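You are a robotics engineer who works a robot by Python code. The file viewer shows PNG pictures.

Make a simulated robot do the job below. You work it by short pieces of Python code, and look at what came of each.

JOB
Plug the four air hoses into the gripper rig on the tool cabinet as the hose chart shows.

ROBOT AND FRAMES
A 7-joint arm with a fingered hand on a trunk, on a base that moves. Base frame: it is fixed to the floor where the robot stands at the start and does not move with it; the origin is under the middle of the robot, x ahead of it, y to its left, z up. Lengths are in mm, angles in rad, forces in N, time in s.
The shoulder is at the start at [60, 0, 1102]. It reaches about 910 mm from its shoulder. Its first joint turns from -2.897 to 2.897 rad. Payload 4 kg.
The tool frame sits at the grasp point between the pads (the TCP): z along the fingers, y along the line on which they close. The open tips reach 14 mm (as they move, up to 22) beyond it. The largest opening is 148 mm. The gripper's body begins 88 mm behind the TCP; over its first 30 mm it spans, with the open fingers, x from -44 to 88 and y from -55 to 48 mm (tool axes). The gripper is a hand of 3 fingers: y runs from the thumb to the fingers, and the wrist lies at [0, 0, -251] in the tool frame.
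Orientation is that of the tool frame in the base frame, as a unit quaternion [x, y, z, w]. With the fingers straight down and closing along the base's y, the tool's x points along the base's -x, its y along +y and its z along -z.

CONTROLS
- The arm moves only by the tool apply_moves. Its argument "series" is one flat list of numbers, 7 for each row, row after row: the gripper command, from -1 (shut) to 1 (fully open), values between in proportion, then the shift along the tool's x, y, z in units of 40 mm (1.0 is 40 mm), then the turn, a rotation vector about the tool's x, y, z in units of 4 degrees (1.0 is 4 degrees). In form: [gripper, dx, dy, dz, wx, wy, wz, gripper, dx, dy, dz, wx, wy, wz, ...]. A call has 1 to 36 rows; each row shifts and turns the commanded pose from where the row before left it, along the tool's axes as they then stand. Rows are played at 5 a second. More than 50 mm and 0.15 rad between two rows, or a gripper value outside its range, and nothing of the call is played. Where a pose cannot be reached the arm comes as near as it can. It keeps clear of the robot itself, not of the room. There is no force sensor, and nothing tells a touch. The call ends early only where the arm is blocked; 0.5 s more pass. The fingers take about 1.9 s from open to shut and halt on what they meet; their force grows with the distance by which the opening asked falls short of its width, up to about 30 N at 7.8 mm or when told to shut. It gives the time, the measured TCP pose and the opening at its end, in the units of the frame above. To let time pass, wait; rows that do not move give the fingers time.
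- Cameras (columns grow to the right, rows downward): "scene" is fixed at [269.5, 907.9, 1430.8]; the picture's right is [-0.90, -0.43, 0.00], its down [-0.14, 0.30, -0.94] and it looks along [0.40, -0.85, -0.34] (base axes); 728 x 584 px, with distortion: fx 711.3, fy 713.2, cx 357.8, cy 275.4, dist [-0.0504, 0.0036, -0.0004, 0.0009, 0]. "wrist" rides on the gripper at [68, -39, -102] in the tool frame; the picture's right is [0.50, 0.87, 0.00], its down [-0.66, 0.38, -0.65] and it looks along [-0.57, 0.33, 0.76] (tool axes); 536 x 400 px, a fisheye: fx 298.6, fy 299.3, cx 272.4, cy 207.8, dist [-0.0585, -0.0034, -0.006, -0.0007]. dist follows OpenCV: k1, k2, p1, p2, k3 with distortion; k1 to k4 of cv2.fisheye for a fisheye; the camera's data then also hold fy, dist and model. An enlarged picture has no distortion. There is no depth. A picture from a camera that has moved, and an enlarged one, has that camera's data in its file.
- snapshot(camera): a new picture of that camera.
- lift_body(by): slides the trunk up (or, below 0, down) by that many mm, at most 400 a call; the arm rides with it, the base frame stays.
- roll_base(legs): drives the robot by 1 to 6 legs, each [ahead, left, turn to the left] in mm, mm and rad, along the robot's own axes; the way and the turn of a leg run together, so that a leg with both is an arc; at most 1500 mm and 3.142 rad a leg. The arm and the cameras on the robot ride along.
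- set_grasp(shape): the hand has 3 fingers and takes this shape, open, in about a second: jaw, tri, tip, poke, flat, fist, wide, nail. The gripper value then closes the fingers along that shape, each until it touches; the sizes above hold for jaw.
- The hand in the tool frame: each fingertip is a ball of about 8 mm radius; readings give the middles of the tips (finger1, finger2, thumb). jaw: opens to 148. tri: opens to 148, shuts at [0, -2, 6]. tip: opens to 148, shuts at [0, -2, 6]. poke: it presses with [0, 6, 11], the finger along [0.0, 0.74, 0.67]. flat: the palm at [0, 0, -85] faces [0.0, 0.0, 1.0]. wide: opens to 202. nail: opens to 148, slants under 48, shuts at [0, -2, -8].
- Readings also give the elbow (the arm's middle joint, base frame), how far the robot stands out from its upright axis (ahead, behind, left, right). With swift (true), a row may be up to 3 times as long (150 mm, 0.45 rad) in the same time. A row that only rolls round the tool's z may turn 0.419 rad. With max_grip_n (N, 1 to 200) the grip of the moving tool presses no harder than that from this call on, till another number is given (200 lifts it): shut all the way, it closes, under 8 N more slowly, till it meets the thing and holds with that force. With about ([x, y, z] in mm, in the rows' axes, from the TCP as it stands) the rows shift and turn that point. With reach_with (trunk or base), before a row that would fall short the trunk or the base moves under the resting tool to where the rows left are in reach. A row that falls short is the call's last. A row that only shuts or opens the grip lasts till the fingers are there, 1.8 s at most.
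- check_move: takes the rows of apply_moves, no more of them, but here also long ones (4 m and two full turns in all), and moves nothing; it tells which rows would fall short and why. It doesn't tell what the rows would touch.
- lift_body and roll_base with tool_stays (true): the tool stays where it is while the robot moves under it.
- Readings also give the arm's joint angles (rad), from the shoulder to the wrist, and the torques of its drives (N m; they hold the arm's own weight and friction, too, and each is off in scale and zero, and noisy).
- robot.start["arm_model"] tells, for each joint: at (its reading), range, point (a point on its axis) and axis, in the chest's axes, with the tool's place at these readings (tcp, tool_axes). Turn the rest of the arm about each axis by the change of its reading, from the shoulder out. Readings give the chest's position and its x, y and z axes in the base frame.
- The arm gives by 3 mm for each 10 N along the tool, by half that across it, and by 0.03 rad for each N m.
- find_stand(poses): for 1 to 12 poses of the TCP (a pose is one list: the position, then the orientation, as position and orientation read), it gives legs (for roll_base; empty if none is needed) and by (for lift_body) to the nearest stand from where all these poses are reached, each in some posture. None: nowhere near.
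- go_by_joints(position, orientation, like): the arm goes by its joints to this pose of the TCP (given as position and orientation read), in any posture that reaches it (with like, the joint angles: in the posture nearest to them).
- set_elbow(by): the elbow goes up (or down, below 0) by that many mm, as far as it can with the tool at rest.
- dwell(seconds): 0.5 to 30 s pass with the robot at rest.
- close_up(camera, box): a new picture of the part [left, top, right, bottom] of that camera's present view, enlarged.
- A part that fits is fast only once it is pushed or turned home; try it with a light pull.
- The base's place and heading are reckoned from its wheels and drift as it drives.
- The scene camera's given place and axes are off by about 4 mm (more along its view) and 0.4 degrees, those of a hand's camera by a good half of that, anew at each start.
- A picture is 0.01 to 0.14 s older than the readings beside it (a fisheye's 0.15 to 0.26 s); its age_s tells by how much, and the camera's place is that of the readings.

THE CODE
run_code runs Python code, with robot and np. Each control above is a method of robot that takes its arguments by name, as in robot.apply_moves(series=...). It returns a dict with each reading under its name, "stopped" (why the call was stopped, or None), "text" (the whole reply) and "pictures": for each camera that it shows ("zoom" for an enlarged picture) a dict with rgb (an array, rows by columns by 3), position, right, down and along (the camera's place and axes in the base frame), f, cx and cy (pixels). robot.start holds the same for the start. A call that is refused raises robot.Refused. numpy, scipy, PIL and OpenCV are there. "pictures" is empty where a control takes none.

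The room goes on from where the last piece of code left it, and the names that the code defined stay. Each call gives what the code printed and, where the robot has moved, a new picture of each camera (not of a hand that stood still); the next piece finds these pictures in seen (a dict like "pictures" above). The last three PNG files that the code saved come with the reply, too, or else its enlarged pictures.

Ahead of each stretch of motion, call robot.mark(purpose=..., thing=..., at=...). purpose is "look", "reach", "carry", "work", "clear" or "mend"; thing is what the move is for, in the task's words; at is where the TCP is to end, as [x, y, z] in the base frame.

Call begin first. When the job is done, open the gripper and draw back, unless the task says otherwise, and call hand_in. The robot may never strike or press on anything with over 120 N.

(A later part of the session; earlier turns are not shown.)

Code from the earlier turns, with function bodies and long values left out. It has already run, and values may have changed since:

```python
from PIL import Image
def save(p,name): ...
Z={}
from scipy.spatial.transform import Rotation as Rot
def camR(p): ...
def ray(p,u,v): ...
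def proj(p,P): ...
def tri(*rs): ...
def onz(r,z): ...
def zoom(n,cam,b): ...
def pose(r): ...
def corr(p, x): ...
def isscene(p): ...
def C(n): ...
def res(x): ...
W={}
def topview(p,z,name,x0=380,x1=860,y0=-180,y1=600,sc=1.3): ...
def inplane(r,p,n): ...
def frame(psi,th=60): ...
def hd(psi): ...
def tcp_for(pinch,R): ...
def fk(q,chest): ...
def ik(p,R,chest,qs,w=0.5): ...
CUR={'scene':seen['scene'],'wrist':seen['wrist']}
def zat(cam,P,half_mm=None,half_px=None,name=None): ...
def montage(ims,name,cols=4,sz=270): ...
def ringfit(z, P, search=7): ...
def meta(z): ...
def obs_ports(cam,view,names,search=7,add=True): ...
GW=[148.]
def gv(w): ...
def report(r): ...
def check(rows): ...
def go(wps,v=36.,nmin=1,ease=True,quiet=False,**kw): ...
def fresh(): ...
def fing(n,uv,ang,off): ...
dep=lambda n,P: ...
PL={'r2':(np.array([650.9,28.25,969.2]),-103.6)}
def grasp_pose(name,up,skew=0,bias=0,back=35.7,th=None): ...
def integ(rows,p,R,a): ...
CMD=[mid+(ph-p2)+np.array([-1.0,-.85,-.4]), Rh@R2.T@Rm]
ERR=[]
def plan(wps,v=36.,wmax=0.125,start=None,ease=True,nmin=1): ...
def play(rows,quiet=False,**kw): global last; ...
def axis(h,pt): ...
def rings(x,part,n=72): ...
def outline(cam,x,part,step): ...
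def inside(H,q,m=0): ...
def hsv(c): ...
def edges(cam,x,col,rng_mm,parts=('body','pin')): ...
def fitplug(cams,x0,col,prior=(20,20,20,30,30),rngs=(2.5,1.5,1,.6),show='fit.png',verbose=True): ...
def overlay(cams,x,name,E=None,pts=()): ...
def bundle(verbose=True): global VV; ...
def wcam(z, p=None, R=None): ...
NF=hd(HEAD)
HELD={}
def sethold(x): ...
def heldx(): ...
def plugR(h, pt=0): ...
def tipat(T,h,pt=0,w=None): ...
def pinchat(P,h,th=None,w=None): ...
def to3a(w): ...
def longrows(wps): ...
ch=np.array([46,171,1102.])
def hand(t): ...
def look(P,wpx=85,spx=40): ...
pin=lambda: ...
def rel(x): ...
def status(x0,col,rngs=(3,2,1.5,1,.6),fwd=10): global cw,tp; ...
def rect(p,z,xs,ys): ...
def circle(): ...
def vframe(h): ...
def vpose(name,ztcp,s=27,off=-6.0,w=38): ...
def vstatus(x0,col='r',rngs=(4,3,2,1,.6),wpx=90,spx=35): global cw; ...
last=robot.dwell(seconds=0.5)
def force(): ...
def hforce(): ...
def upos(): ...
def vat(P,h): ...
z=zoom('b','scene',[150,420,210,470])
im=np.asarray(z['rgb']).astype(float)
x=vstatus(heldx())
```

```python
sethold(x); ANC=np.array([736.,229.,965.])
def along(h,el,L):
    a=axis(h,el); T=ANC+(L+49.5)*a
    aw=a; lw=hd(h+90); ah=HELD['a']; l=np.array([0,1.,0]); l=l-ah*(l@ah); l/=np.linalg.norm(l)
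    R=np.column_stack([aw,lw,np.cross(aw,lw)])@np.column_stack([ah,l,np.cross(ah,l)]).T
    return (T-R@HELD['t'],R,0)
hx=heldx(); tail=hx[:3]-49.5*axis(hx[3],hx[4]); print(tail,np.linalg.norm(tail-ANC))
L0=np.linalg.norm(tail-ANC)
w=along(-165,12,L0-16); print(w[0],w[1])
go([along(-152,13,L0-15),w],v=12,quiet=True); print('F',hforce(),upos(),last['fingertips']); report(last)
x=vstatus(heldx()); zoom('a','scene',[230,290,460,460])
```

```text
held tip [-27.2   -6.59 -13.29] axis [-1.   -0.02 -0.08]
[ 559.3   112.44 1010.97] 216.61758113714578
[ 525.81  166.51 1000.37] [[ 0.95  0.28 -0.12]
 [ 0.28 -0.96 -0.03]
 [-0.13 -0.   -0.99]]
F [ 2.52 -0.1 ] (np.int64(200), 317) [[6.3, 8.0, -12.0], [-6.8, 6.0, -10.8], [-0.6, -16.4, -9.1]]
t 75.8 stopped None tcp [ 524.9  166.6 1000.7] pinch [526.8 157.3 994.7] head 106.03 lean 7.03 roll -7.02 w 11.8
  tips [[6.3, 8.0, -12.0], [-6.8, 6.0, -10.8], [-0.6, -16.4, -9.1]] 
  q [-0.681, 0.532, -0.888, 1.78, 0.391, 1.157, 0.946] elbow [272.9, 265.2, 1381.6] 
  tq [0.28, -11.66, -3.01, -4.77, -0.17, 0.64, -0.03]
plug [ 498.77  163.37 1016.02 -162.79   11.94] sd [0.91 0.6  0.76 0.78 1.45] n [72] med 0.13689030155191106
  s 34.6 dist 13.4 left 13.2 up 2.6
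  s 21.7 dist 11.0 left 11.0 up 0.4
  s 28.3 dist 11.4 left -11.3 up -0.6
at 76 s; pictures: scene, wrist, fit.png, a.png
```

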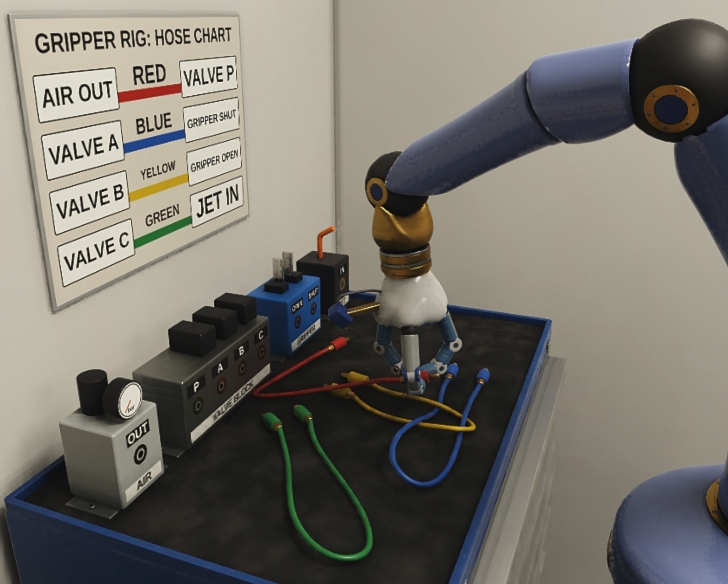

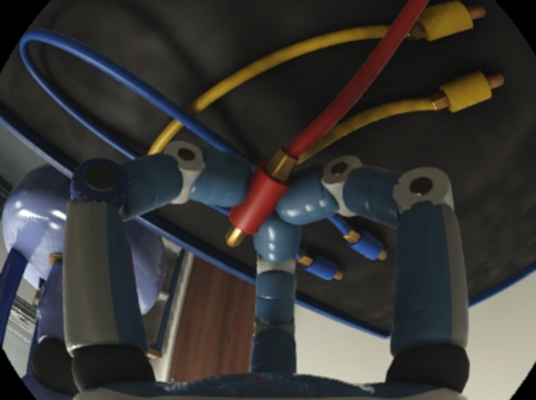

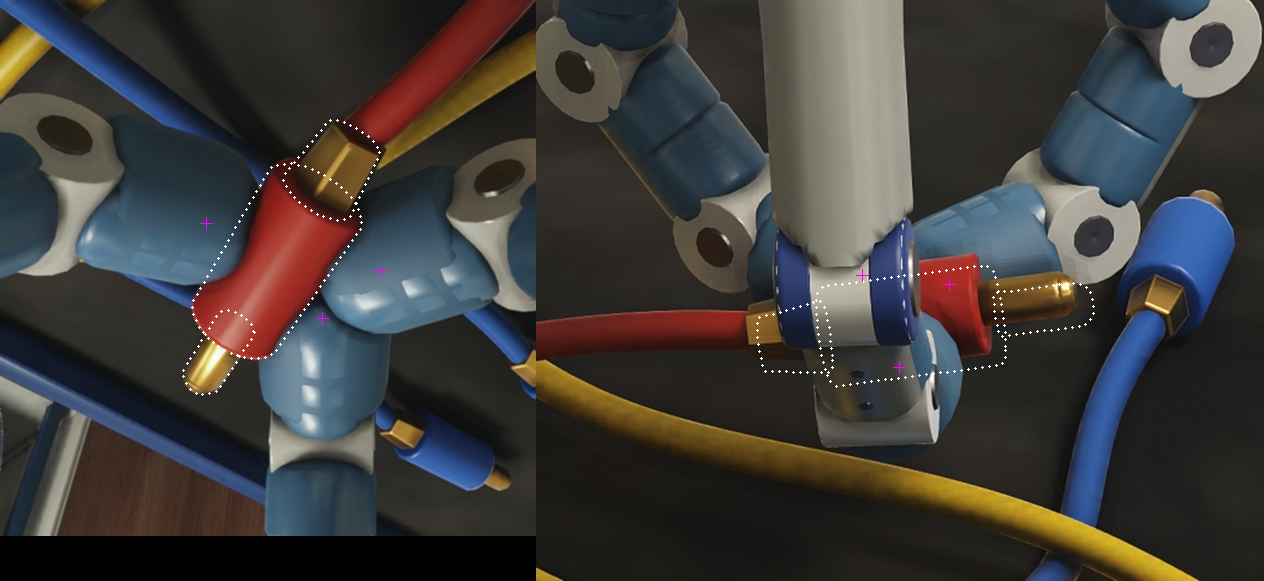

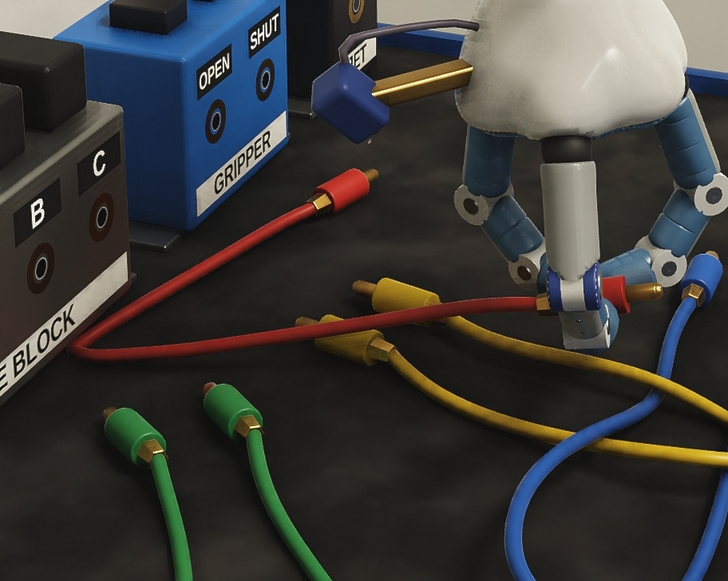

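```python
sethold(x); prev=0
go([(CMD[0]+12*axis(-165,12),CMD[1],0)],v=6,quiet=True)
for i in range(8):
    go([(CMD[0]+3*axis(-165,12),CMD[1],0)],v=4,ease=False,quiet=True); F=hforce(); u=upos(); n=np.linalg.norm(F); print('F',F,u,last['fingertips'],last['grip_width'],ERR[-1][:3])
    if n>32 or u is None or u[0]>260 or n<prev-4: break
    prev=n
x=vstatus(heldx()); zoom('a','scene',[230,290,460,460])
```

```text
held tip [-28.59  -4.63 -12.14] axis [-1.    0.02 -0.08]
F [20.81  4.14] (np.int64(202), 314) [[6.3, 8.0, -12.0], [-5.0, 7.0, -11.2], [-0.6, -16.4, -9.1]] 11.9 [ 6.06  2.39 -0.99]
F [25.01  5.08] (np.int64(202), 314) [[7.4, 8.0, -12.1], [-5.0, 7.0, -11.2], [-0.6, -16.4, -9.1]] 11.9 [ 6.69  2.75 -0.41]
F [20.06  3.96] (np.int64(202), 314) [[7.4, 8.0, -12.1], [-5.0, 7.0, -11.2], [-0.6, -16.4, -9.1]] 11.9 [ 5.33  2.91 -0.93]
plug [ 483.24  159.47 1018.34 -163.17   12.2 ] sd [1.02 0.84 1.08 0.65 1.41] n [82] med 0.13912909540162907
  s 30.9 dist 13.7 left 13.1 up 3.9
  s 18.6 dist 12.1 left 12.0 up 2.0
  s 23.4 dist 11.4 left -11.4 up 0.5
at 80 s; pictures: scene, wrist, fit.png, a.png
```

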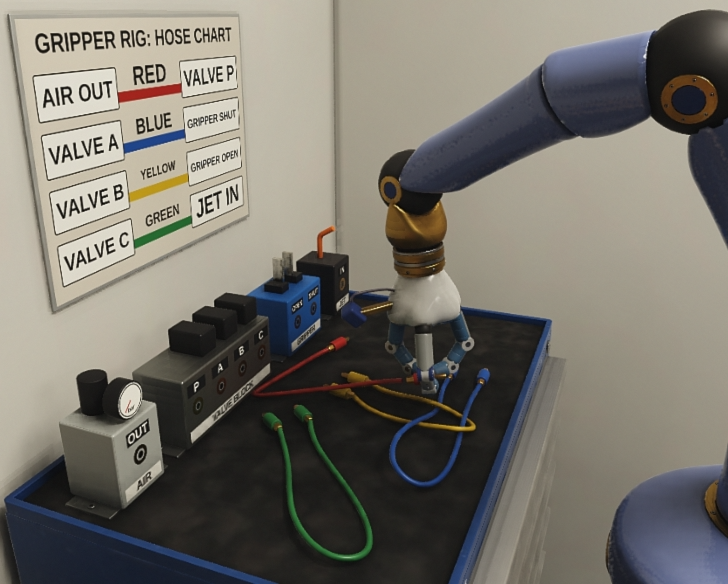

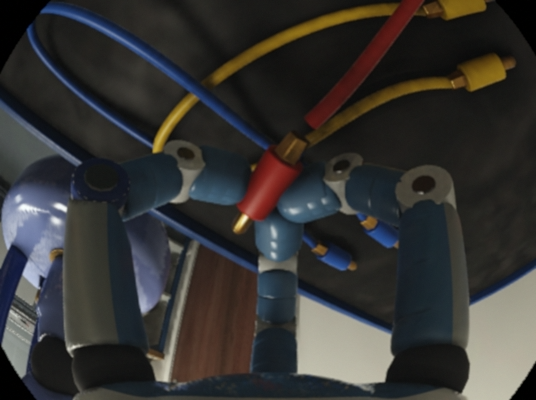

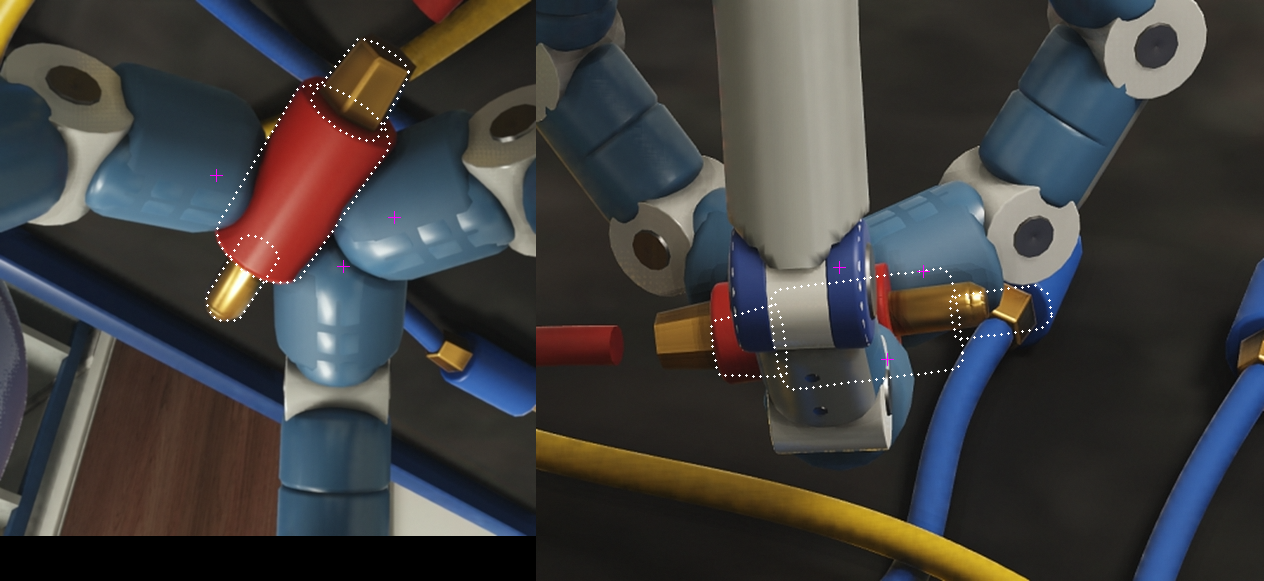

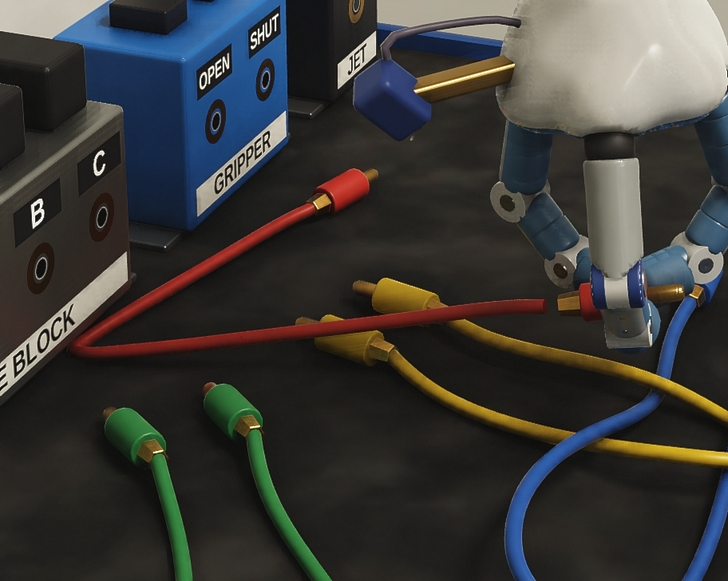

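```python
go([(CMD[0]-15*axis(-165,12),CMD[1],0)],v=8)
def pull():
    q=np.array(last['joint angles']); P,R,pts=fk(q,ch); t=np.array(last['joint torques'])
    J=np.column_stack([(fk(q+1e-4*e,ch)[0]-P)/1e-4 for e in np.eye(7)])/1000
    g=(1.17/0.251)*J[2,4:6]; tt=t[4:6]-g-[0,0.04]
    return -np.linalg.solve((R.T@J)[:2,4:6].T,tt)
print('tool force',pull())
x=vstatus(heldx()); sethold(x)
hx=heldx(); tail=hx[:3]-49.5*axis(hx[3],hx[4]); print(tail,np.linalg.norm(tail-ANC))
def along(h,el,L,roll=0):
    a=axis(h,el); T=ANC+(L+49.5)*a
    lw=Rot.from_rotvec(a*np.radians(roll)).apply(hd(h+90)); ah=HELD['a']; l=np.array([0,1.,0]); l=l-ah*(l@ah); l/=np.linalg.norm(l)
    R=np.column_stack([a,lw,np.cross(a,lw)])@np.column_stack([ah,l,np.cross(ah,l)]).T
    return (T-R@HELD['t'],R,0)
qn=np.array(last['joint angles'])
for h,el in [(-165,35),(-165,50),(-150,50),(-165,62)]:
  for roll in (-70,-45,0,45,70):
    p,R,_=along(h,el,205,roll); q=qn; rv=Rot.from_matrix(R@CMD[1].T).as_rotvec()
    for s_ in np.linspace(0,1,6)[1:]: q,e=ik(CMD[0]+(p-CMD[0])*s_,Rot.from_rotvec(rv*s_).as_matrix()@CMD[1],ch,q)
    print(h,el,roll,q,round(e,1),'wrist',(p-251*R[:,2]).round(),'cam',(p+R@[85,-50,-110]).round())
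```

```text
t 83.9 stopped None tcp [ 518.4  165.8 1002.8] pinch [520.33 156.5  996.79] head 106.26 lean 7.14 roll -7.14 w 9.6
  tips [[6.3, 8.1, -12.1], [-5.0, 5.1, -11.0], [0.3, -15.8, -7.3]] 
  q [-0.709, 0.522, -0.92, 1.799, 0.393, 1.159, 0.935] elbow [267.4, 270.5, 1384.1] 
  tq [-0.63, -11.34, -2.71, -5.27, 0.17, -0.26, -0.02]
  meas-cmd [-1.74  0.81  1.19] [ 0.08 -0.06 -0.02] fk-cmd [-1.04  1.24  2.26] chest [46.3, 170.8, 1101.8]
tool force [-1.98 -0.14]
plug [ 501.01  155.96 1000.91 -149.27   -8.61] sd [1.07 0.84 1.36 1.03 2.14] n [74] med 0.20520294828742772
  s 28.0 dist 14.2 left 11.8 up 7.7
  s 18.0 dist 11.4 left 6.1 up 9.5
  s 27.1 dist 13.5 left -12.9 up 3.9
held tip [-20.64   3.32   3.3 ] axis [-0.93  0.25  0.27]
[ 543.08  180.97 1008.32] 203.47253229983687
-165 35 -70 [0.79 1.52 1.5  0.98 0.   2.01 2.43] 5.4 wrist [ 699.  -20. 1113.] cam [ 689.  146. 1066.]
-165 35 -45 [0.7  1.17 1.14 1.04 0.   2.01 2.22] 39.4 wrist [ 738.   41. 1188.] cam [ 697.  174. 1087.]
-165 35 0 [-0.21  0.79 -0.27  1.05  0.    2.01  1.51] 45.1 wrist [ 742.  211. 1256.] cam [ 686.  235. 1095.]
-165 35 45 [-0.81  1.1  -1.08  1.08 -0.1   1.88  1.25] 0.0 wrist [ 665.  371. 1210.] cam [ 653.  279. 1065.]
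-165 35 70 [-1.08  1.2  -1.2   1.37 -0.27  1.57  1.39] 0.0 wrist [ 603.  419. 1142.] cam [ 631.  285. 1038.]
-165 50 -70 [0.69 1.58 1.7  0.82 0.   2.01 2.86] 20.4 wrist [ 740.   -9. 1133.] cam [ 717.  153. 1080.]
-165 50 -45 [0.71 1.35 1.45 0.94 0.   2.01 2.74] 78.4 wrist [ 795.   56. 1192.] cam [ 729.  182. 1096.]
-165 50 0 [-0.4   0.81 -0.55  1.02  0.    2.01  1.35] 119.5 wrist [ 814.  230. 1246.] cam [ 720.  244. 1102.]
-165 50 45 [-0.76  1.33 -1.43  0.82  0.    2.01  0.8 ] 26.8 wrist [ 727.  387. 1210.] cam [ 680.  286. 1079.]
-165 50 70 [-0.92  1.25 -1.17  1.07 -0.4   1.76  1.08] 0.0 wrist [ 650.  431. 1156.] cam [ 652.  291. 1057.]
-150 50 -70 [0.75 1.62 1.75 0.88 0.   2.01 2.92] 81.9 wrist [ 801.   -0. 1133.] cam [ 737.  151. 1080.]
-150 50 -45 [0.73 1.23 1.29 0.99 0.   2.01 2.49] 137.7 wrist [ 838.   77. 1192.] cam [ 741.  182. 1096.]
-150 50 0 [-0.58  1.08 -1.07  0.89  0.    2.01  0.77] 92.3 wrist [ 811.  250. 1246.] cam [ 717.  240. 1102.]
-150 50 45 [-0.74  1.17 -1.09  0.9  -0.3   1.83  0.88] 0.0 wrist [ 687.  380. 1210.] cam [ 667.  270. 1079.]
-150 50 70 [-1.09  1.18 -1.23  1.42 -0.47  1.33  1.13] 0.0 wrist [ 601.  402. 1156.] cam [ 639.  267. 1057.]
-165 62 -70 [0.6  1.48 1.47 0.66 0.28 2.01 3.  ] 33.8 wrist [ 775.    0. 1142.] cam [ 741.  159. 1085.]
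-165 62 -45 [0.63 1.41 1.47 0.81 0.16 2.01 3.  ] 100.5 wrist [ 840.   68. 1185.] cam [ 755.  190. 1097.]
-165 62 0 [-0.69  1.11 -1.19  0.95  0.    2.01  0.78] 173.6 wrist [ 869.  245. 1224.] cam [ 748.  252. 1102.]
-165 62 45 [-0.72  1.45 -1.63  0.68  0.    2.01  0.49] 55.2 wrist [ 776.  400. 1198.] cam [ 704.  292. 1085.]
-165 62 70 [-0.75  1.34 -1.17  0.7  -0.48  1.92  0.76] 0.0 wrist [ 689.  442. 1159.] cam [ 672.  296. 1069.]
at 84 s; pictures: scene, wrist, fit.png
```

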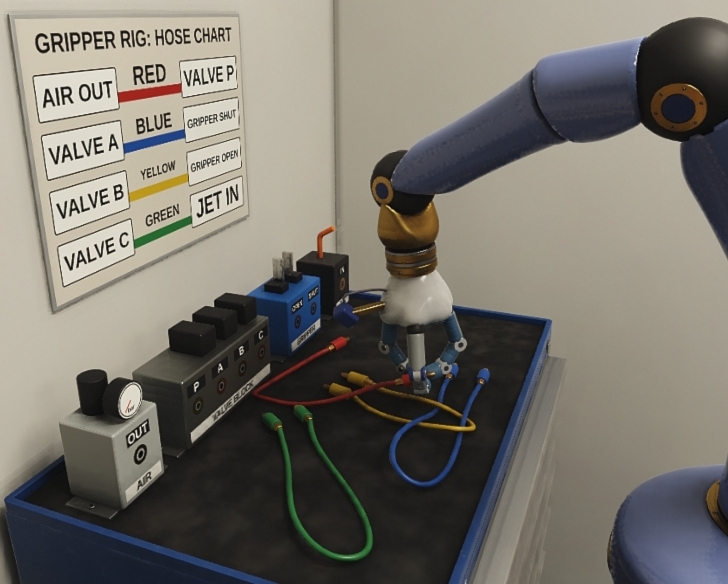

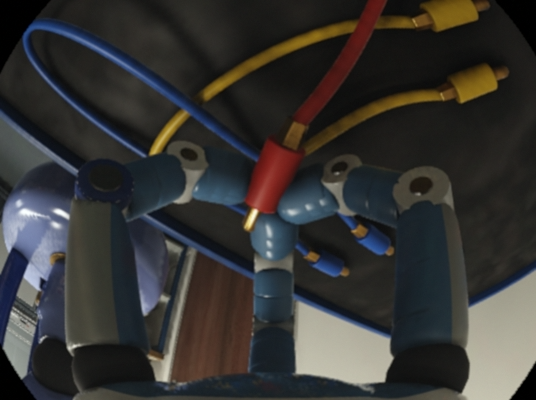

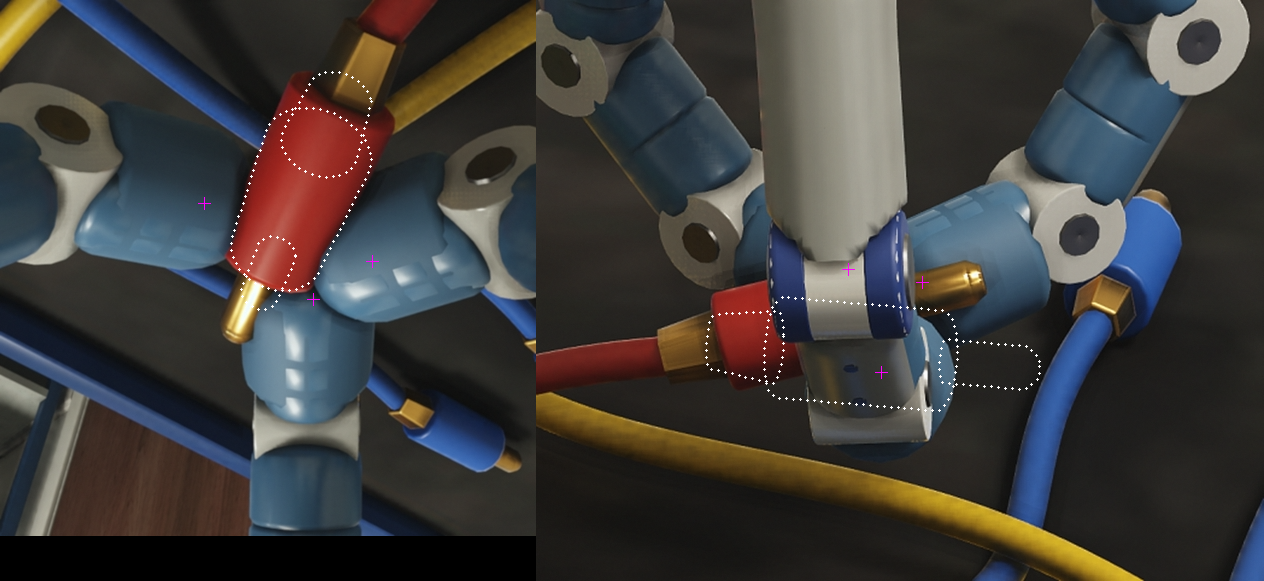

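```python
cwr=wcam(Z['pr'],*pose(last))
T,e=tri(ray(cwr,236,340),ray(C('sr'),984-536,281)); N,e2=tri(ray(cwr,374,30),ray(C('sr'),660-536,358)); print(T,e,N,e2,np.linalg.norm(T-N))
d=(T-N)/np.linalg.norm(T-N); x=fitplug([wcam(Z['pr'])],list(T-(pose(last)[0]-CMD[0]))+[np.degrees(np.arctan2(d[1],d[0])),np.degrees(np.arcsin(d[2]))],'r',prior=(2,2,2,5,5),rngs=(2,1.5,1,.6)); rel(x); sethold(x)
```

```text
[ 506.15  165.42 1019.52] [0.66, 0.66] [ 549.43  184.68 1006.27] [0.5, 0.5] 49.19334799953076
plug [ 506.92  163.94 1017.45 -156.37   15.86] sd [0.71 0.56 0.88 0.94 1.47] n [96] med 0.09163109304892546
  s 19.7 dist 13.4 left 13.4 up 0.7
  s 9.2 dist 9.2 left 9.0 up -1.8
  s 17.5 dist 11.8 left -11.1 up -3.8
held tip [-14.87  -2.76 -14.06] axis [-0.98  0.12 -0.15]
at 84 s; pictures: fit.png
```

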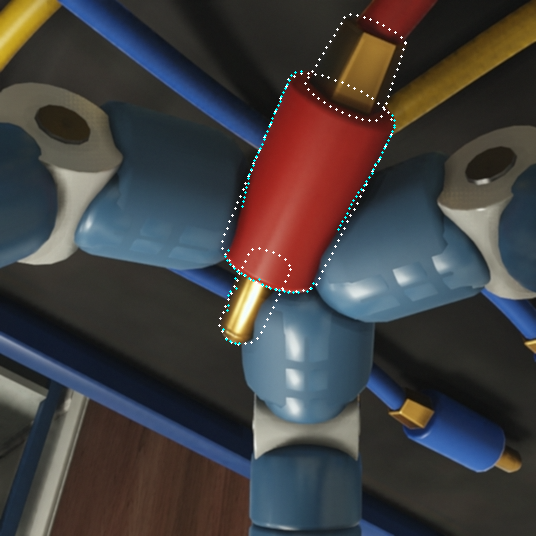

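```python
def vR(h,pt,roll=0):
    a=axis(h,pt); lw=Rot.from_rotvec(a*np.radians(roll)).apply(hd(h+90)); ah=HELD['a']; l=np.array([0,1.,0]); l=l-ah*(l@ah); l/=np.linalg.norm(l)
    return np.column_stack([a,lw,np.cross(a,lw)])@np.column_stack([ah,l,np.cross(ah,l)]).T
def vtip(T,h,pt=0,roll=0,w=None):
    R=vR(h,pt,roll); return (np.array(T,float)-R@HELD['t'],R,GW[0] if w is None else w)
def vtail(N,h,pt=0,roll=0): return vtip(np.array(N)+49.5*axis(h,pt),h,pt,roll)
fin=vtip([626,40,971.5],-113,2)
robot.mark(purpose='mend',thing='red hose plug',at=[float(v) for v in fin[0]])
go([vtail(ANC+190*axis(-150,12),-140,12),vtail(ANC+181*axis(-130,9),-122,8),vtip([622,43,980],-115,4),fin],v=16)
play([[gv(38),0,0,0,0,0,0]]*2,quiet=True); fresh()
zat('scene',[636,60,972],half_px=35,name='sr'); zat('wrist',[636,60,969],half_px=100,name='pr'); cw=wcam(Z['pr']); overlay([cw,C('sr')],np.array([626,40,969,-113,0]),'fit.png')
```

```text
t 87.0 stopped None tcp [634.9  52.4 960.7] pinch [643.52  48.23 954.82] head 149.89 lean 7.03 roll 7.01 w 9.8
  tips [[5.9, 8.4, -10.2], [-5.0, 5.1, -11.0], [0.3, -15.8, -7.3]] 
  q [-0.084, 0.731, -0.557, 1.442, 0.548, 1.086, -0.089] elbow [354.7, 172.8, 1329.9] 
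  tq [-0.84, -15.93, -1.81, -5.38, 0.49, -0.02, 0.05]
  meas-cmd [-1.76 -0.43  1.39] [ 0.06 -0.28 -0.14] fk-cmd [-0.68 -0.24  2.72] chest [46.6, 170.8, 1101.8]
at 89 s; pictures: scene, wrist, fit.png
```

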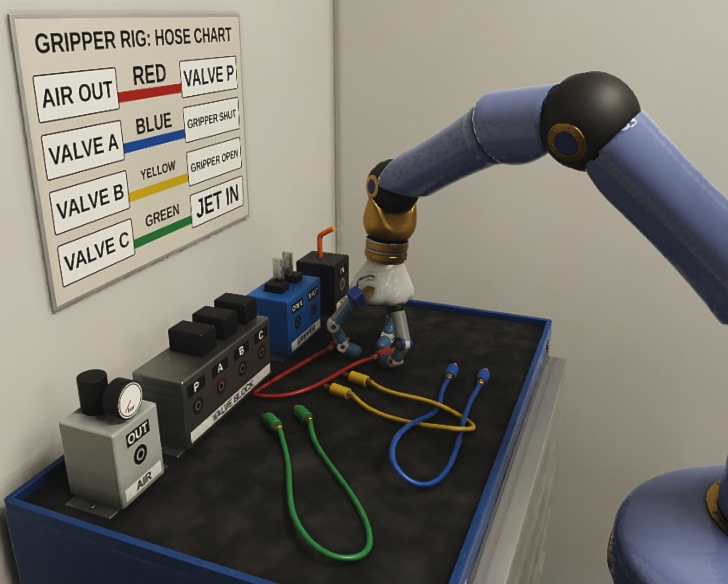

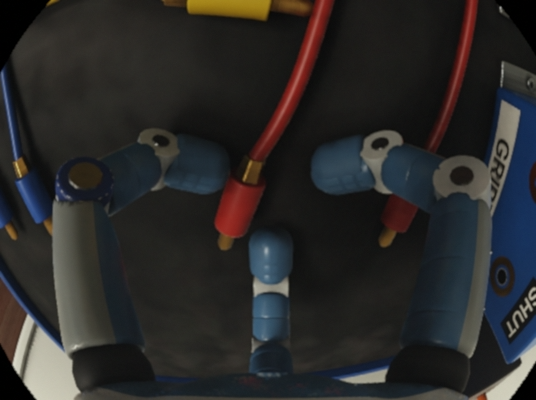

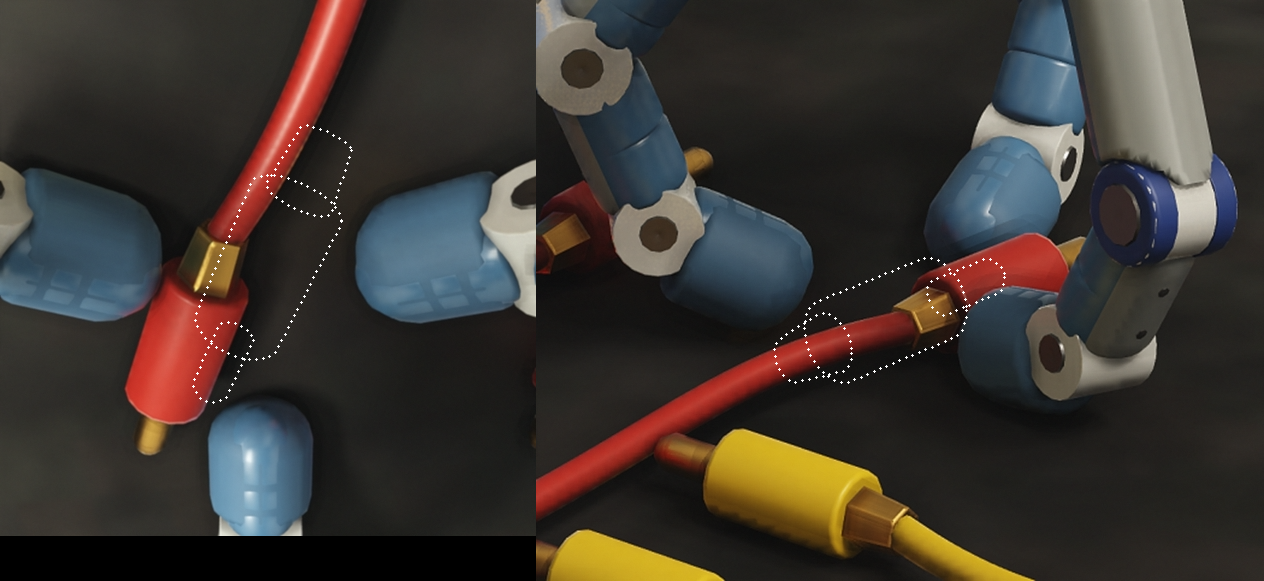

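```python
T=onz(ray(cw,149,452),968); N=onz(ray(cw,221,233),968); d=T-N; print(T,N,np.linalg.norm(d))
x=fitplug([cw],list(T)+[np.degrees(np.arctan2(d[1],d[0])),0],'r',prior=(3,3,3,8,8)); rel(x)
for uv in [(262,165),(310,85),(337,10)]: print(onz(ray(cw,*uv),965.5))
```

```text
[614.31  25.96 968.  ] [629.81  70.94 968.  ] 47.57752324904974
plug [ 613.72   25.45  966.04 -109.53   -4.24] sd [0.24 0.63 0.76 0.46 1.04] n [110] med 0.051836563725189175
  s 52.4 dist 29.2 left 29.2 up 0.1
  s 6.6 dist 22.4 left 22.4 up -0.8
  s 37.9 dist 15.8 left -15.7 up -1.4
[636.38  80.65 965.5 ]
[643.23  92.07 965.5 ]
[646.54 101.65 965.5 ]
at 89 s; pictures: fit.png
```

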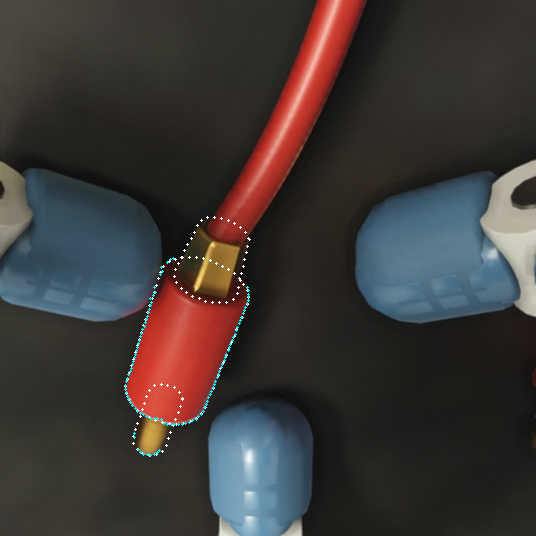

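```python
PL['r2']=(np.array([613.3,25.6,968.]),-110.5)
robot.mark(purpose='mend',thing='red hose behind its plug',at=[float(v) for v in vpose('r2',958,s=60,off=-4)[0]])
go([vpose('r2',964,s=45,off=-5.5),vpose('r2',962,s=60,off=-5),vpose('r2',957.8,s=60,off=-4.5,w=32)],v=8)
play([[-1,0,0,0,0,0,0]]*2,max_grip_n=10)
last=robot.dwell(seconds=1.0); report(last)
x=vstatus(x,wpx=110,spx=40)
```

```text
t 90.8 stopped None tcp [636.8  80.2 958.2] pinch [645.71  76.91 952.19] head 159.8 lean 0.11 roll -0.09 w 30.3
  tips [[17.4, 10.5, -11.4], [-15.3, 8.7, -11.0], [-0.7, -21.0, -10.0]] 
  q [-0.187, 0.752, -0.565, 1.41, 0.421, 1.103, -0.094] elbow [356.6, 199.4, 1326.7] 
  tq [0.26, -15.04, -2.54, -5.69, 0.07, 0.16, 0.04]
  meas-cmd [-1.73 -0.02  0.4 ] [-0.07  0.09  0.3 ] fk-cmd [-1.32  0.53  1.77] chest [46.6, 170.9, 1101.8]
t 91.7 stopped None tcp [639.1  80.6 960.4] pinch [648.01  77.33 954.38] head 159.8 lean 0.11 roll 0.07 w 11.8
  tips [[13.2, 8.2, -8.3], [-11.4, 5.9, -8.3], [0.3, -14.1, -7.8]] 
  q [-0.187, 0.75, -0.565, 1.408, 0.422, 1.105, -0.094] elbow [359.3, 198.0, 1325.0] 
  tq [0.63, -14.21, -2.65, -4.32, -0.29, 0.17, 0.04]
  meas-cmd [0.57 0.38 2.6 ] [0.09 0.07 0.3 ] fk-cmd [-0.65  1.04  3.35] chest [46.5, 171.1, 1101.8]
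t 92.7 stopped None tcp [638.9  80.1 960. ] pinch [647.79  76.8  953.97] head 159.64 lean 0.16 roll -0.03 w 7.2
  tips [[10.1, 7.0, -9.4], [-8.5, 4.7, -8.4], [0.2, -11.6, -8.4]] 
  q [-0.188, 0.752, -0.565, 1.408, 0.421, 1.105, -0.093] elbow [359.3, 198.0, 1325.0] 
  tq [0.22, -14.05, -2.71, -4.66, -0.16, 0.08, 0.03]
plug [ 611.05   23.12  967.08 -109.89   -2.69] sd [0.23 1.15 0.86 0.55 1.01] n [99] med 0.06518367353994206
  s 73.0 dist 13.9 left 13.5 up -3.3
  s 54.4 dist 11.5 left 11.0 up -3.4
  s 63.3 dist 6.5 left -5.2 up -3.8
at 93 s; pictures: scene, wrist, fit.png
```

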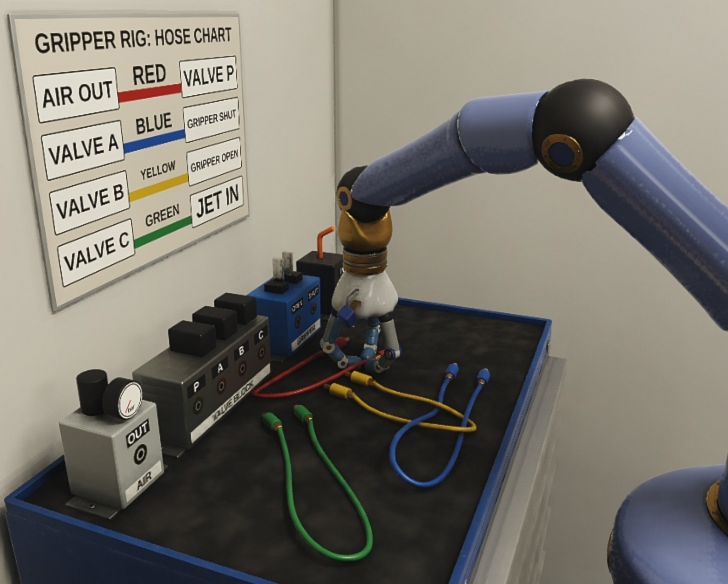

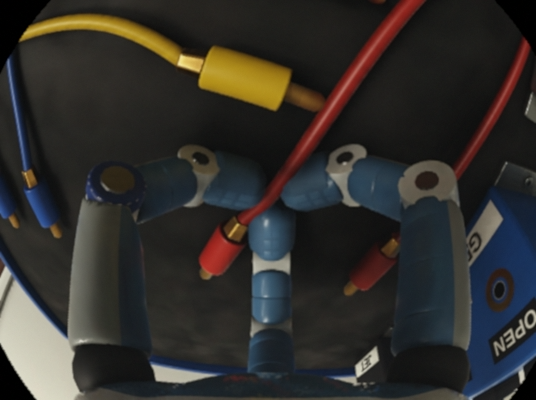

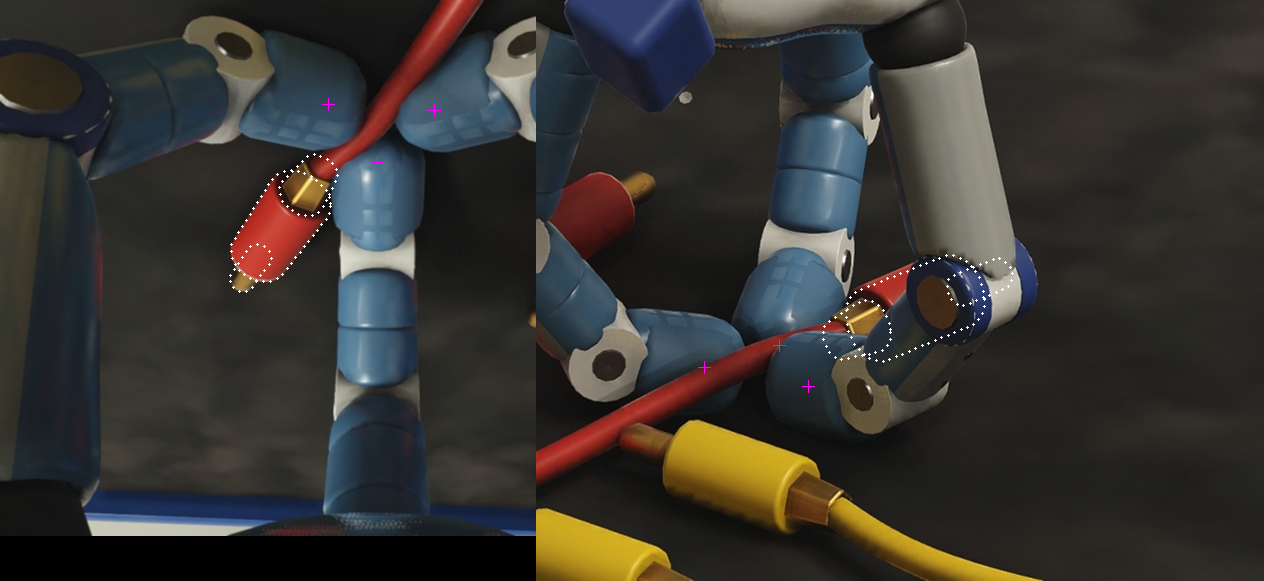

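```python
GP=np.array([0,-3,-9.])
def arc(h,el,L,lam=0,hh=None):
    R=vframe(h if hh is None else hh)@Rot.from_euler('y',lam,degrees=True).as_matrix(); return (ANC+L*axis(h,el)-R@GP,R,0)
g=CMD[0]+CMD[1]@GP; print(g,np.linalg.norm(g-ANC))
robot.mark(purpose='mend',thing='red hose caught under the valve block',at=[float(v) for v in arc(-155,45,195,20)[0]])
play([[-1,0,0,0,0,0,0]],max_grip_n=25,quiet=True)
rows,_=plan([arc(-124.5,8,179,0,-112),arc(-135,24,179,0,-127),arc(-152,42,179,5,-150)],v=14); check(rows); play(rows); print(pull())
def plook(wpx=110,spx=45):
    g=CMD[0]+CMD[1]@GP; look(g,wpx=wpx,spx=spx); overlay([wcam(Z['pr']),C('sr')],None,'fit.png',pts=CMD[0]+np.array(last['fingertips'])@CMD[1].T)
plook(); print(upos()); save(Z['u'],'u.png')
```

```text
[635.72  81.28 966.8 ] 178.5567115354192
every row is in reach
fingertips at the last pose, as now bent (base frame): [[630.0, 162.0, 1088.0], [616.0, 158.0, 1086.0], [614.0, 173.0, 1087.0]]
t 96.4 stopped None tcp [ 620.7  165.7 1076.8] pinch [ 625.9   157.73 1070.82] head 120.05 lean 4.87 roll 4.87 w 5.3
  tips [[9.5, 6.3, -10.0], [-5.6, 4.4, -9.6], [-0.1, -9.7, -8.5]] 
  q [-0.489, 0.545, -0.775, 1.442, 0.45, 1.257, 0.714] elbow [288.2, 238.8, 1377.6] 
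  tq [0.58, -14.75, -3.3, -6.29, -0.07, 0.28, 0.03]
  meas-cmd [-0.03  1.36  0.99] [-0.07  0.12  0.05] fk-cmd [-1.41  1.55  0.28] chest [46.8, 170.9, 1101.1]
[1.23 0.52]
(np.int64(230), 273)
at 96 s; pictures: scene, wrist, fit.png, u.png
```

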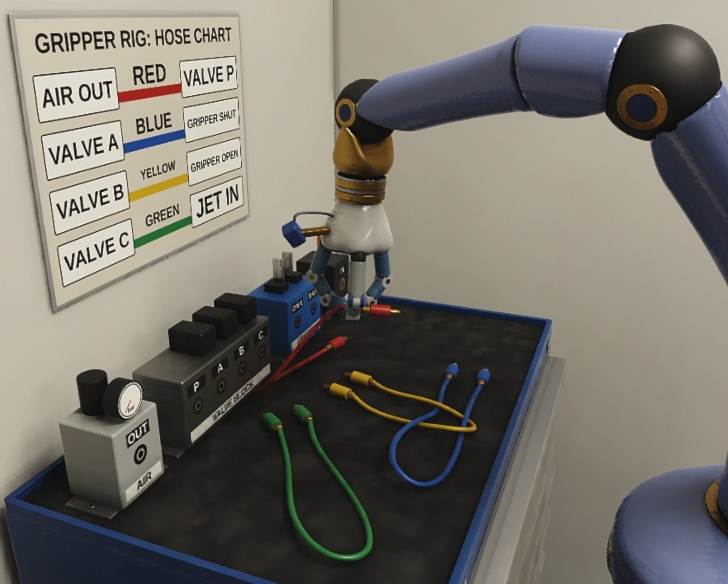

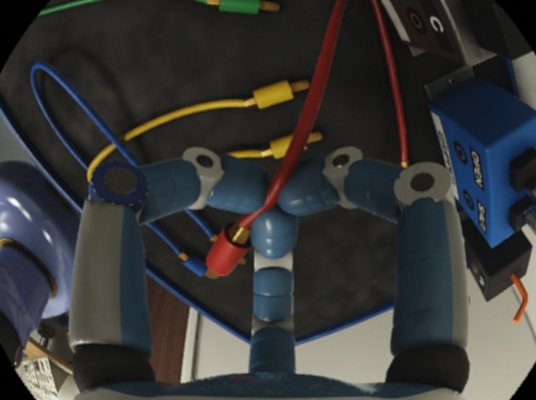

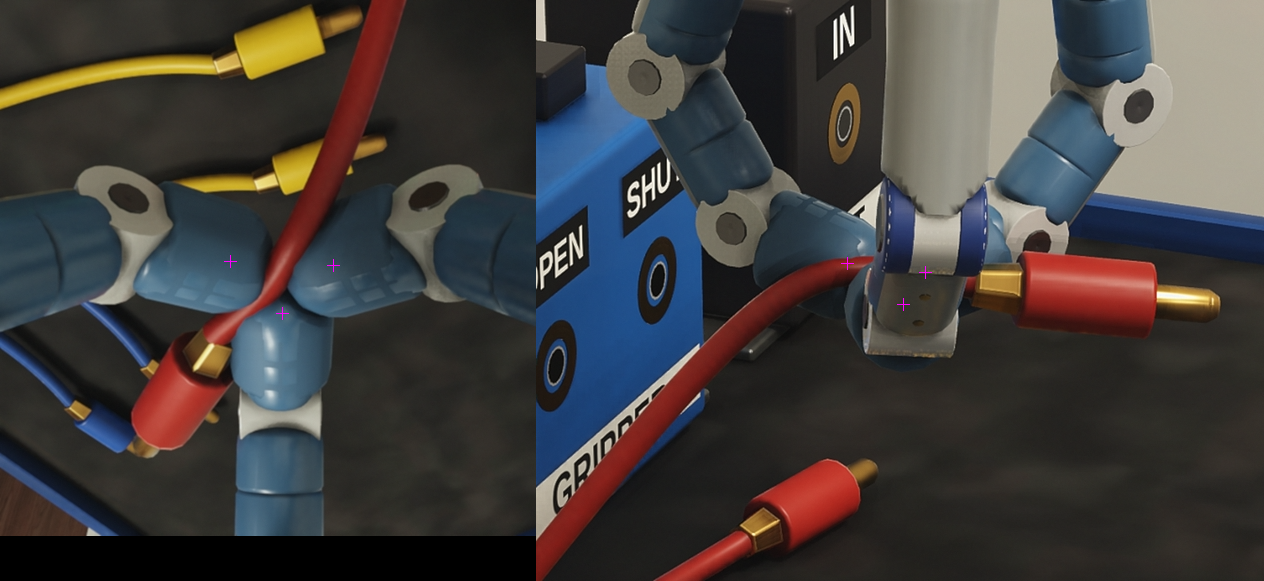

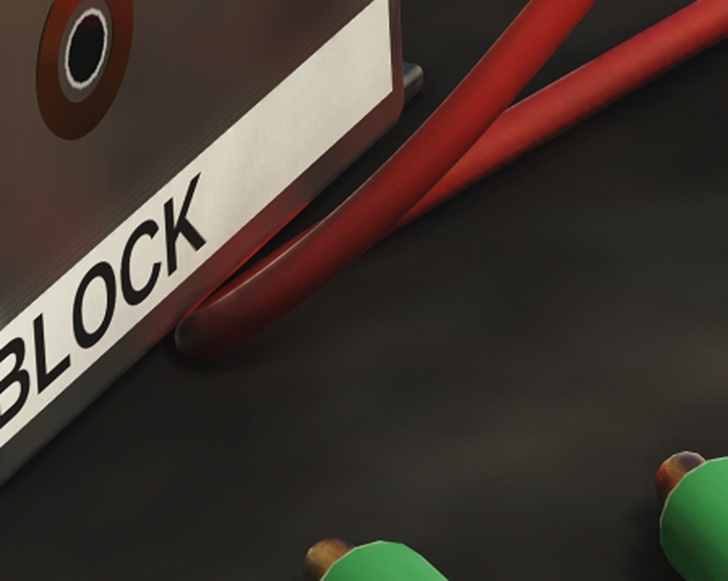

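```python
fresh(); save(CUR['scene'],'s.png'); save(CUR['wrist'],'w.png')
print(upos()); save(Z['u'],'u.png'); print(pull(), GP, ANC); print(last.keys())
```

```text
(np.int64(230), 273)
[1.23 0.52] [ 0. -3. -9.] [736. 229. 965.]
dict_keys(['stopped', 'text', 'time_s', 'position', 'orientation', 'grip_width', 'shape', 'fingertips', 'joint angles', 'joint torques', 'elbow', "joints allow a turn about the tool's z of", 'trunk travel left (down, up)', 'robot x, y, heading', 'stands out', 'chest position', 'chest axes', 'pictures'])
at 96 s; pictures: s.png, w.png, u.png
```

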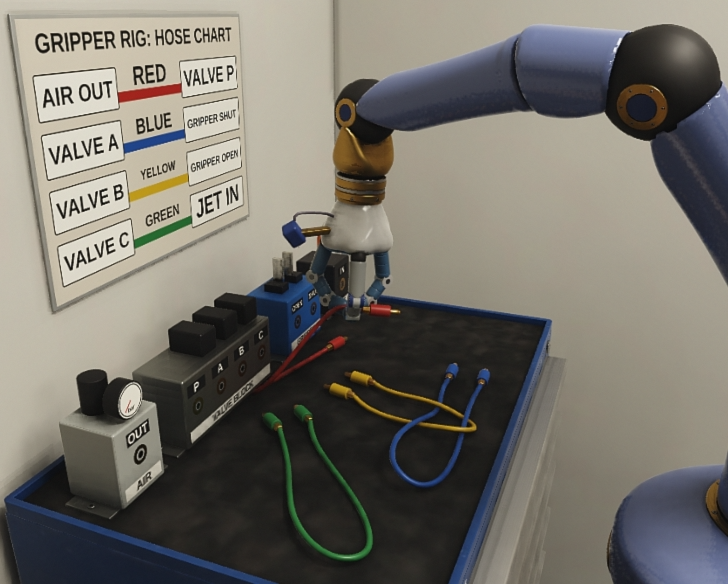

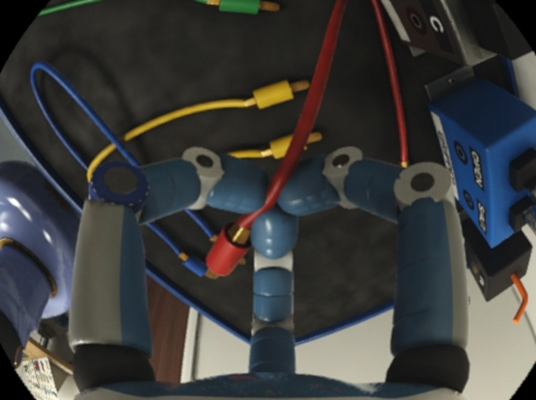

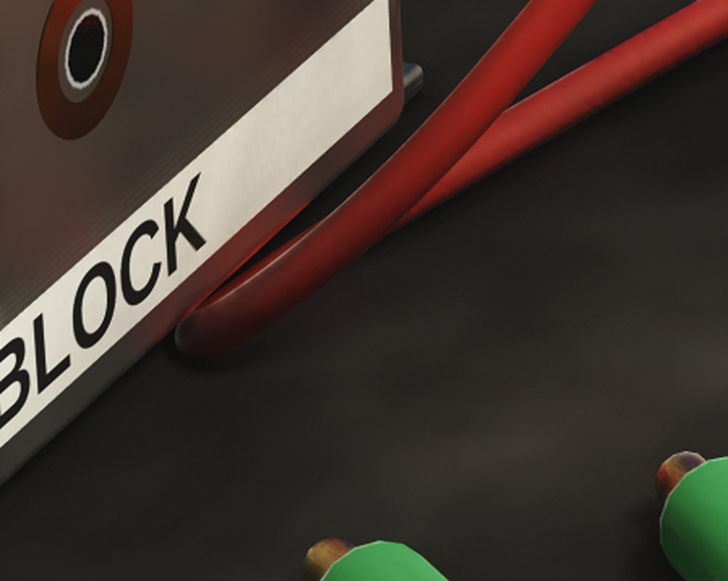

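```python
robot.mark(purpose='mend',thing='red hose caught under the valve block',at=[float(x) for x in arc(-152,42,191,15,-150)[0]])
for L,lam in [(183,10),(187,14)]:
    go([arc(-152,42,L,lam,-150)],max_grip_n=30,quiet=True,nmin=2)
    print(L,lam,pull(),upos(),last['grip_width'],last['fingertips'],last['stopped'])
plook()
```

```text
183 10 [4.56 0.88] (np.int64(191), 309) 4.4 [[7.9, 6.9, -9.4], [-4.7, 5.1, -9.4], [-0.2, -8.3, -8.9]] None
187 14 [6.71 1.14] (np.int64(192), 308) 2.8 [[7.9, 6.9, -9.4], [-4.7, 5.1, -9.4], [-0.2, -8.3, -8.9]] None
at 98 s; pictures: scene, wrist, fit.png
```

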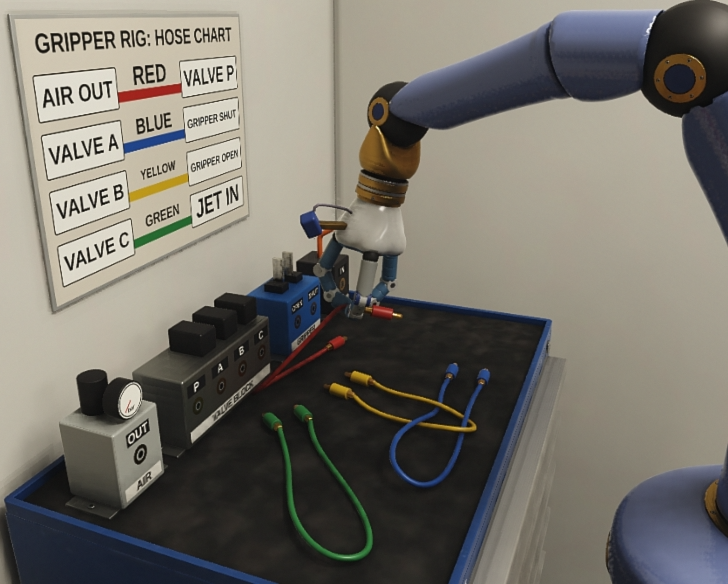

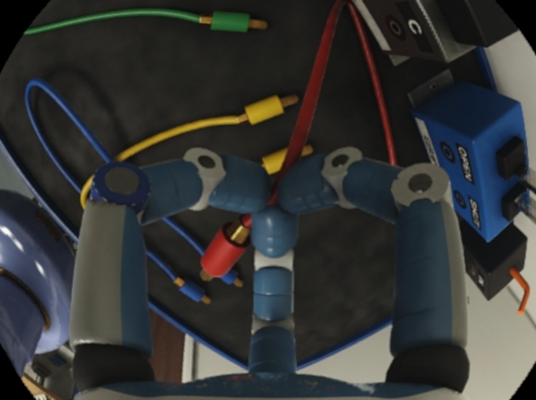

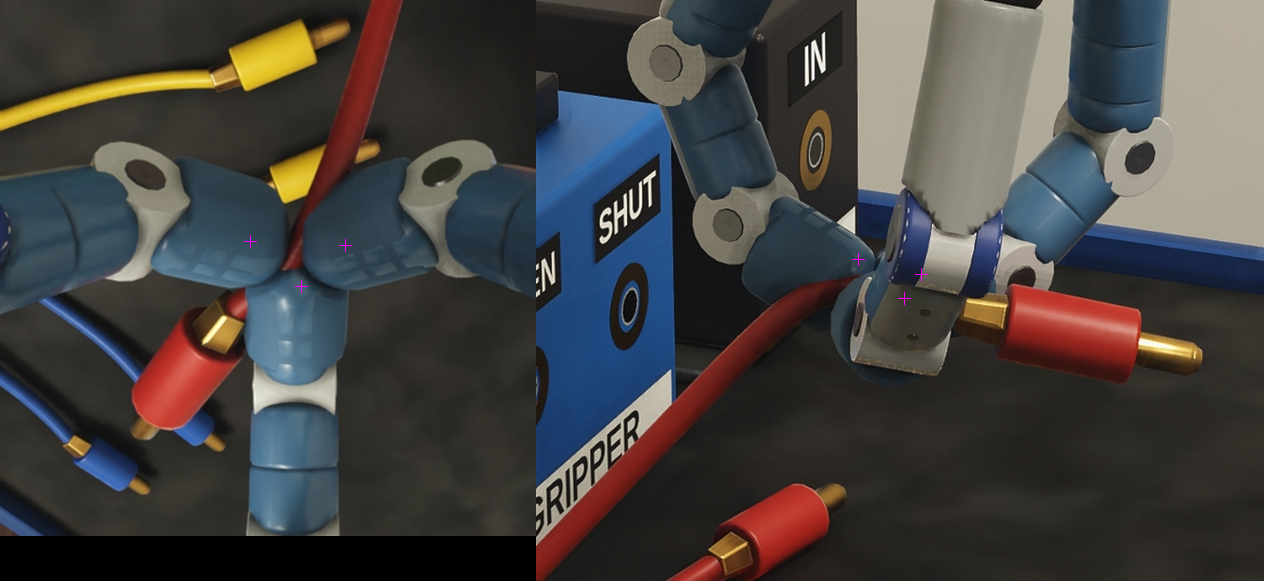

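```python
robot.mark(purpose='mend',thing='red hose caught under the valve block',at=[float(x) for x in arc(-152,42,203,26,-150)[0]])
prev=7
for L,lam in [(192,18),(197,22),(202,26)]:
    go([arc(-152,42,L,lam,-150)],max_grip_n=30,quiet=True,nmin=2)
    f=pull(); print(L,lam,f,upos(),last['grip_width'],last['fingertips'],last['stopped'])
    if f[0]<prev-3 or f[0]>35: break
    prev=f[0]
plook()
```

```text
192 18 [-0.56 -0.01] None 1.6 [[7.9, 6.9, -9.4], [-4.7, 5.4, -8.7], [-0.3, -9.4, -7.7]] None
at 99 s; pictures: scene, wrist, fit.png
```

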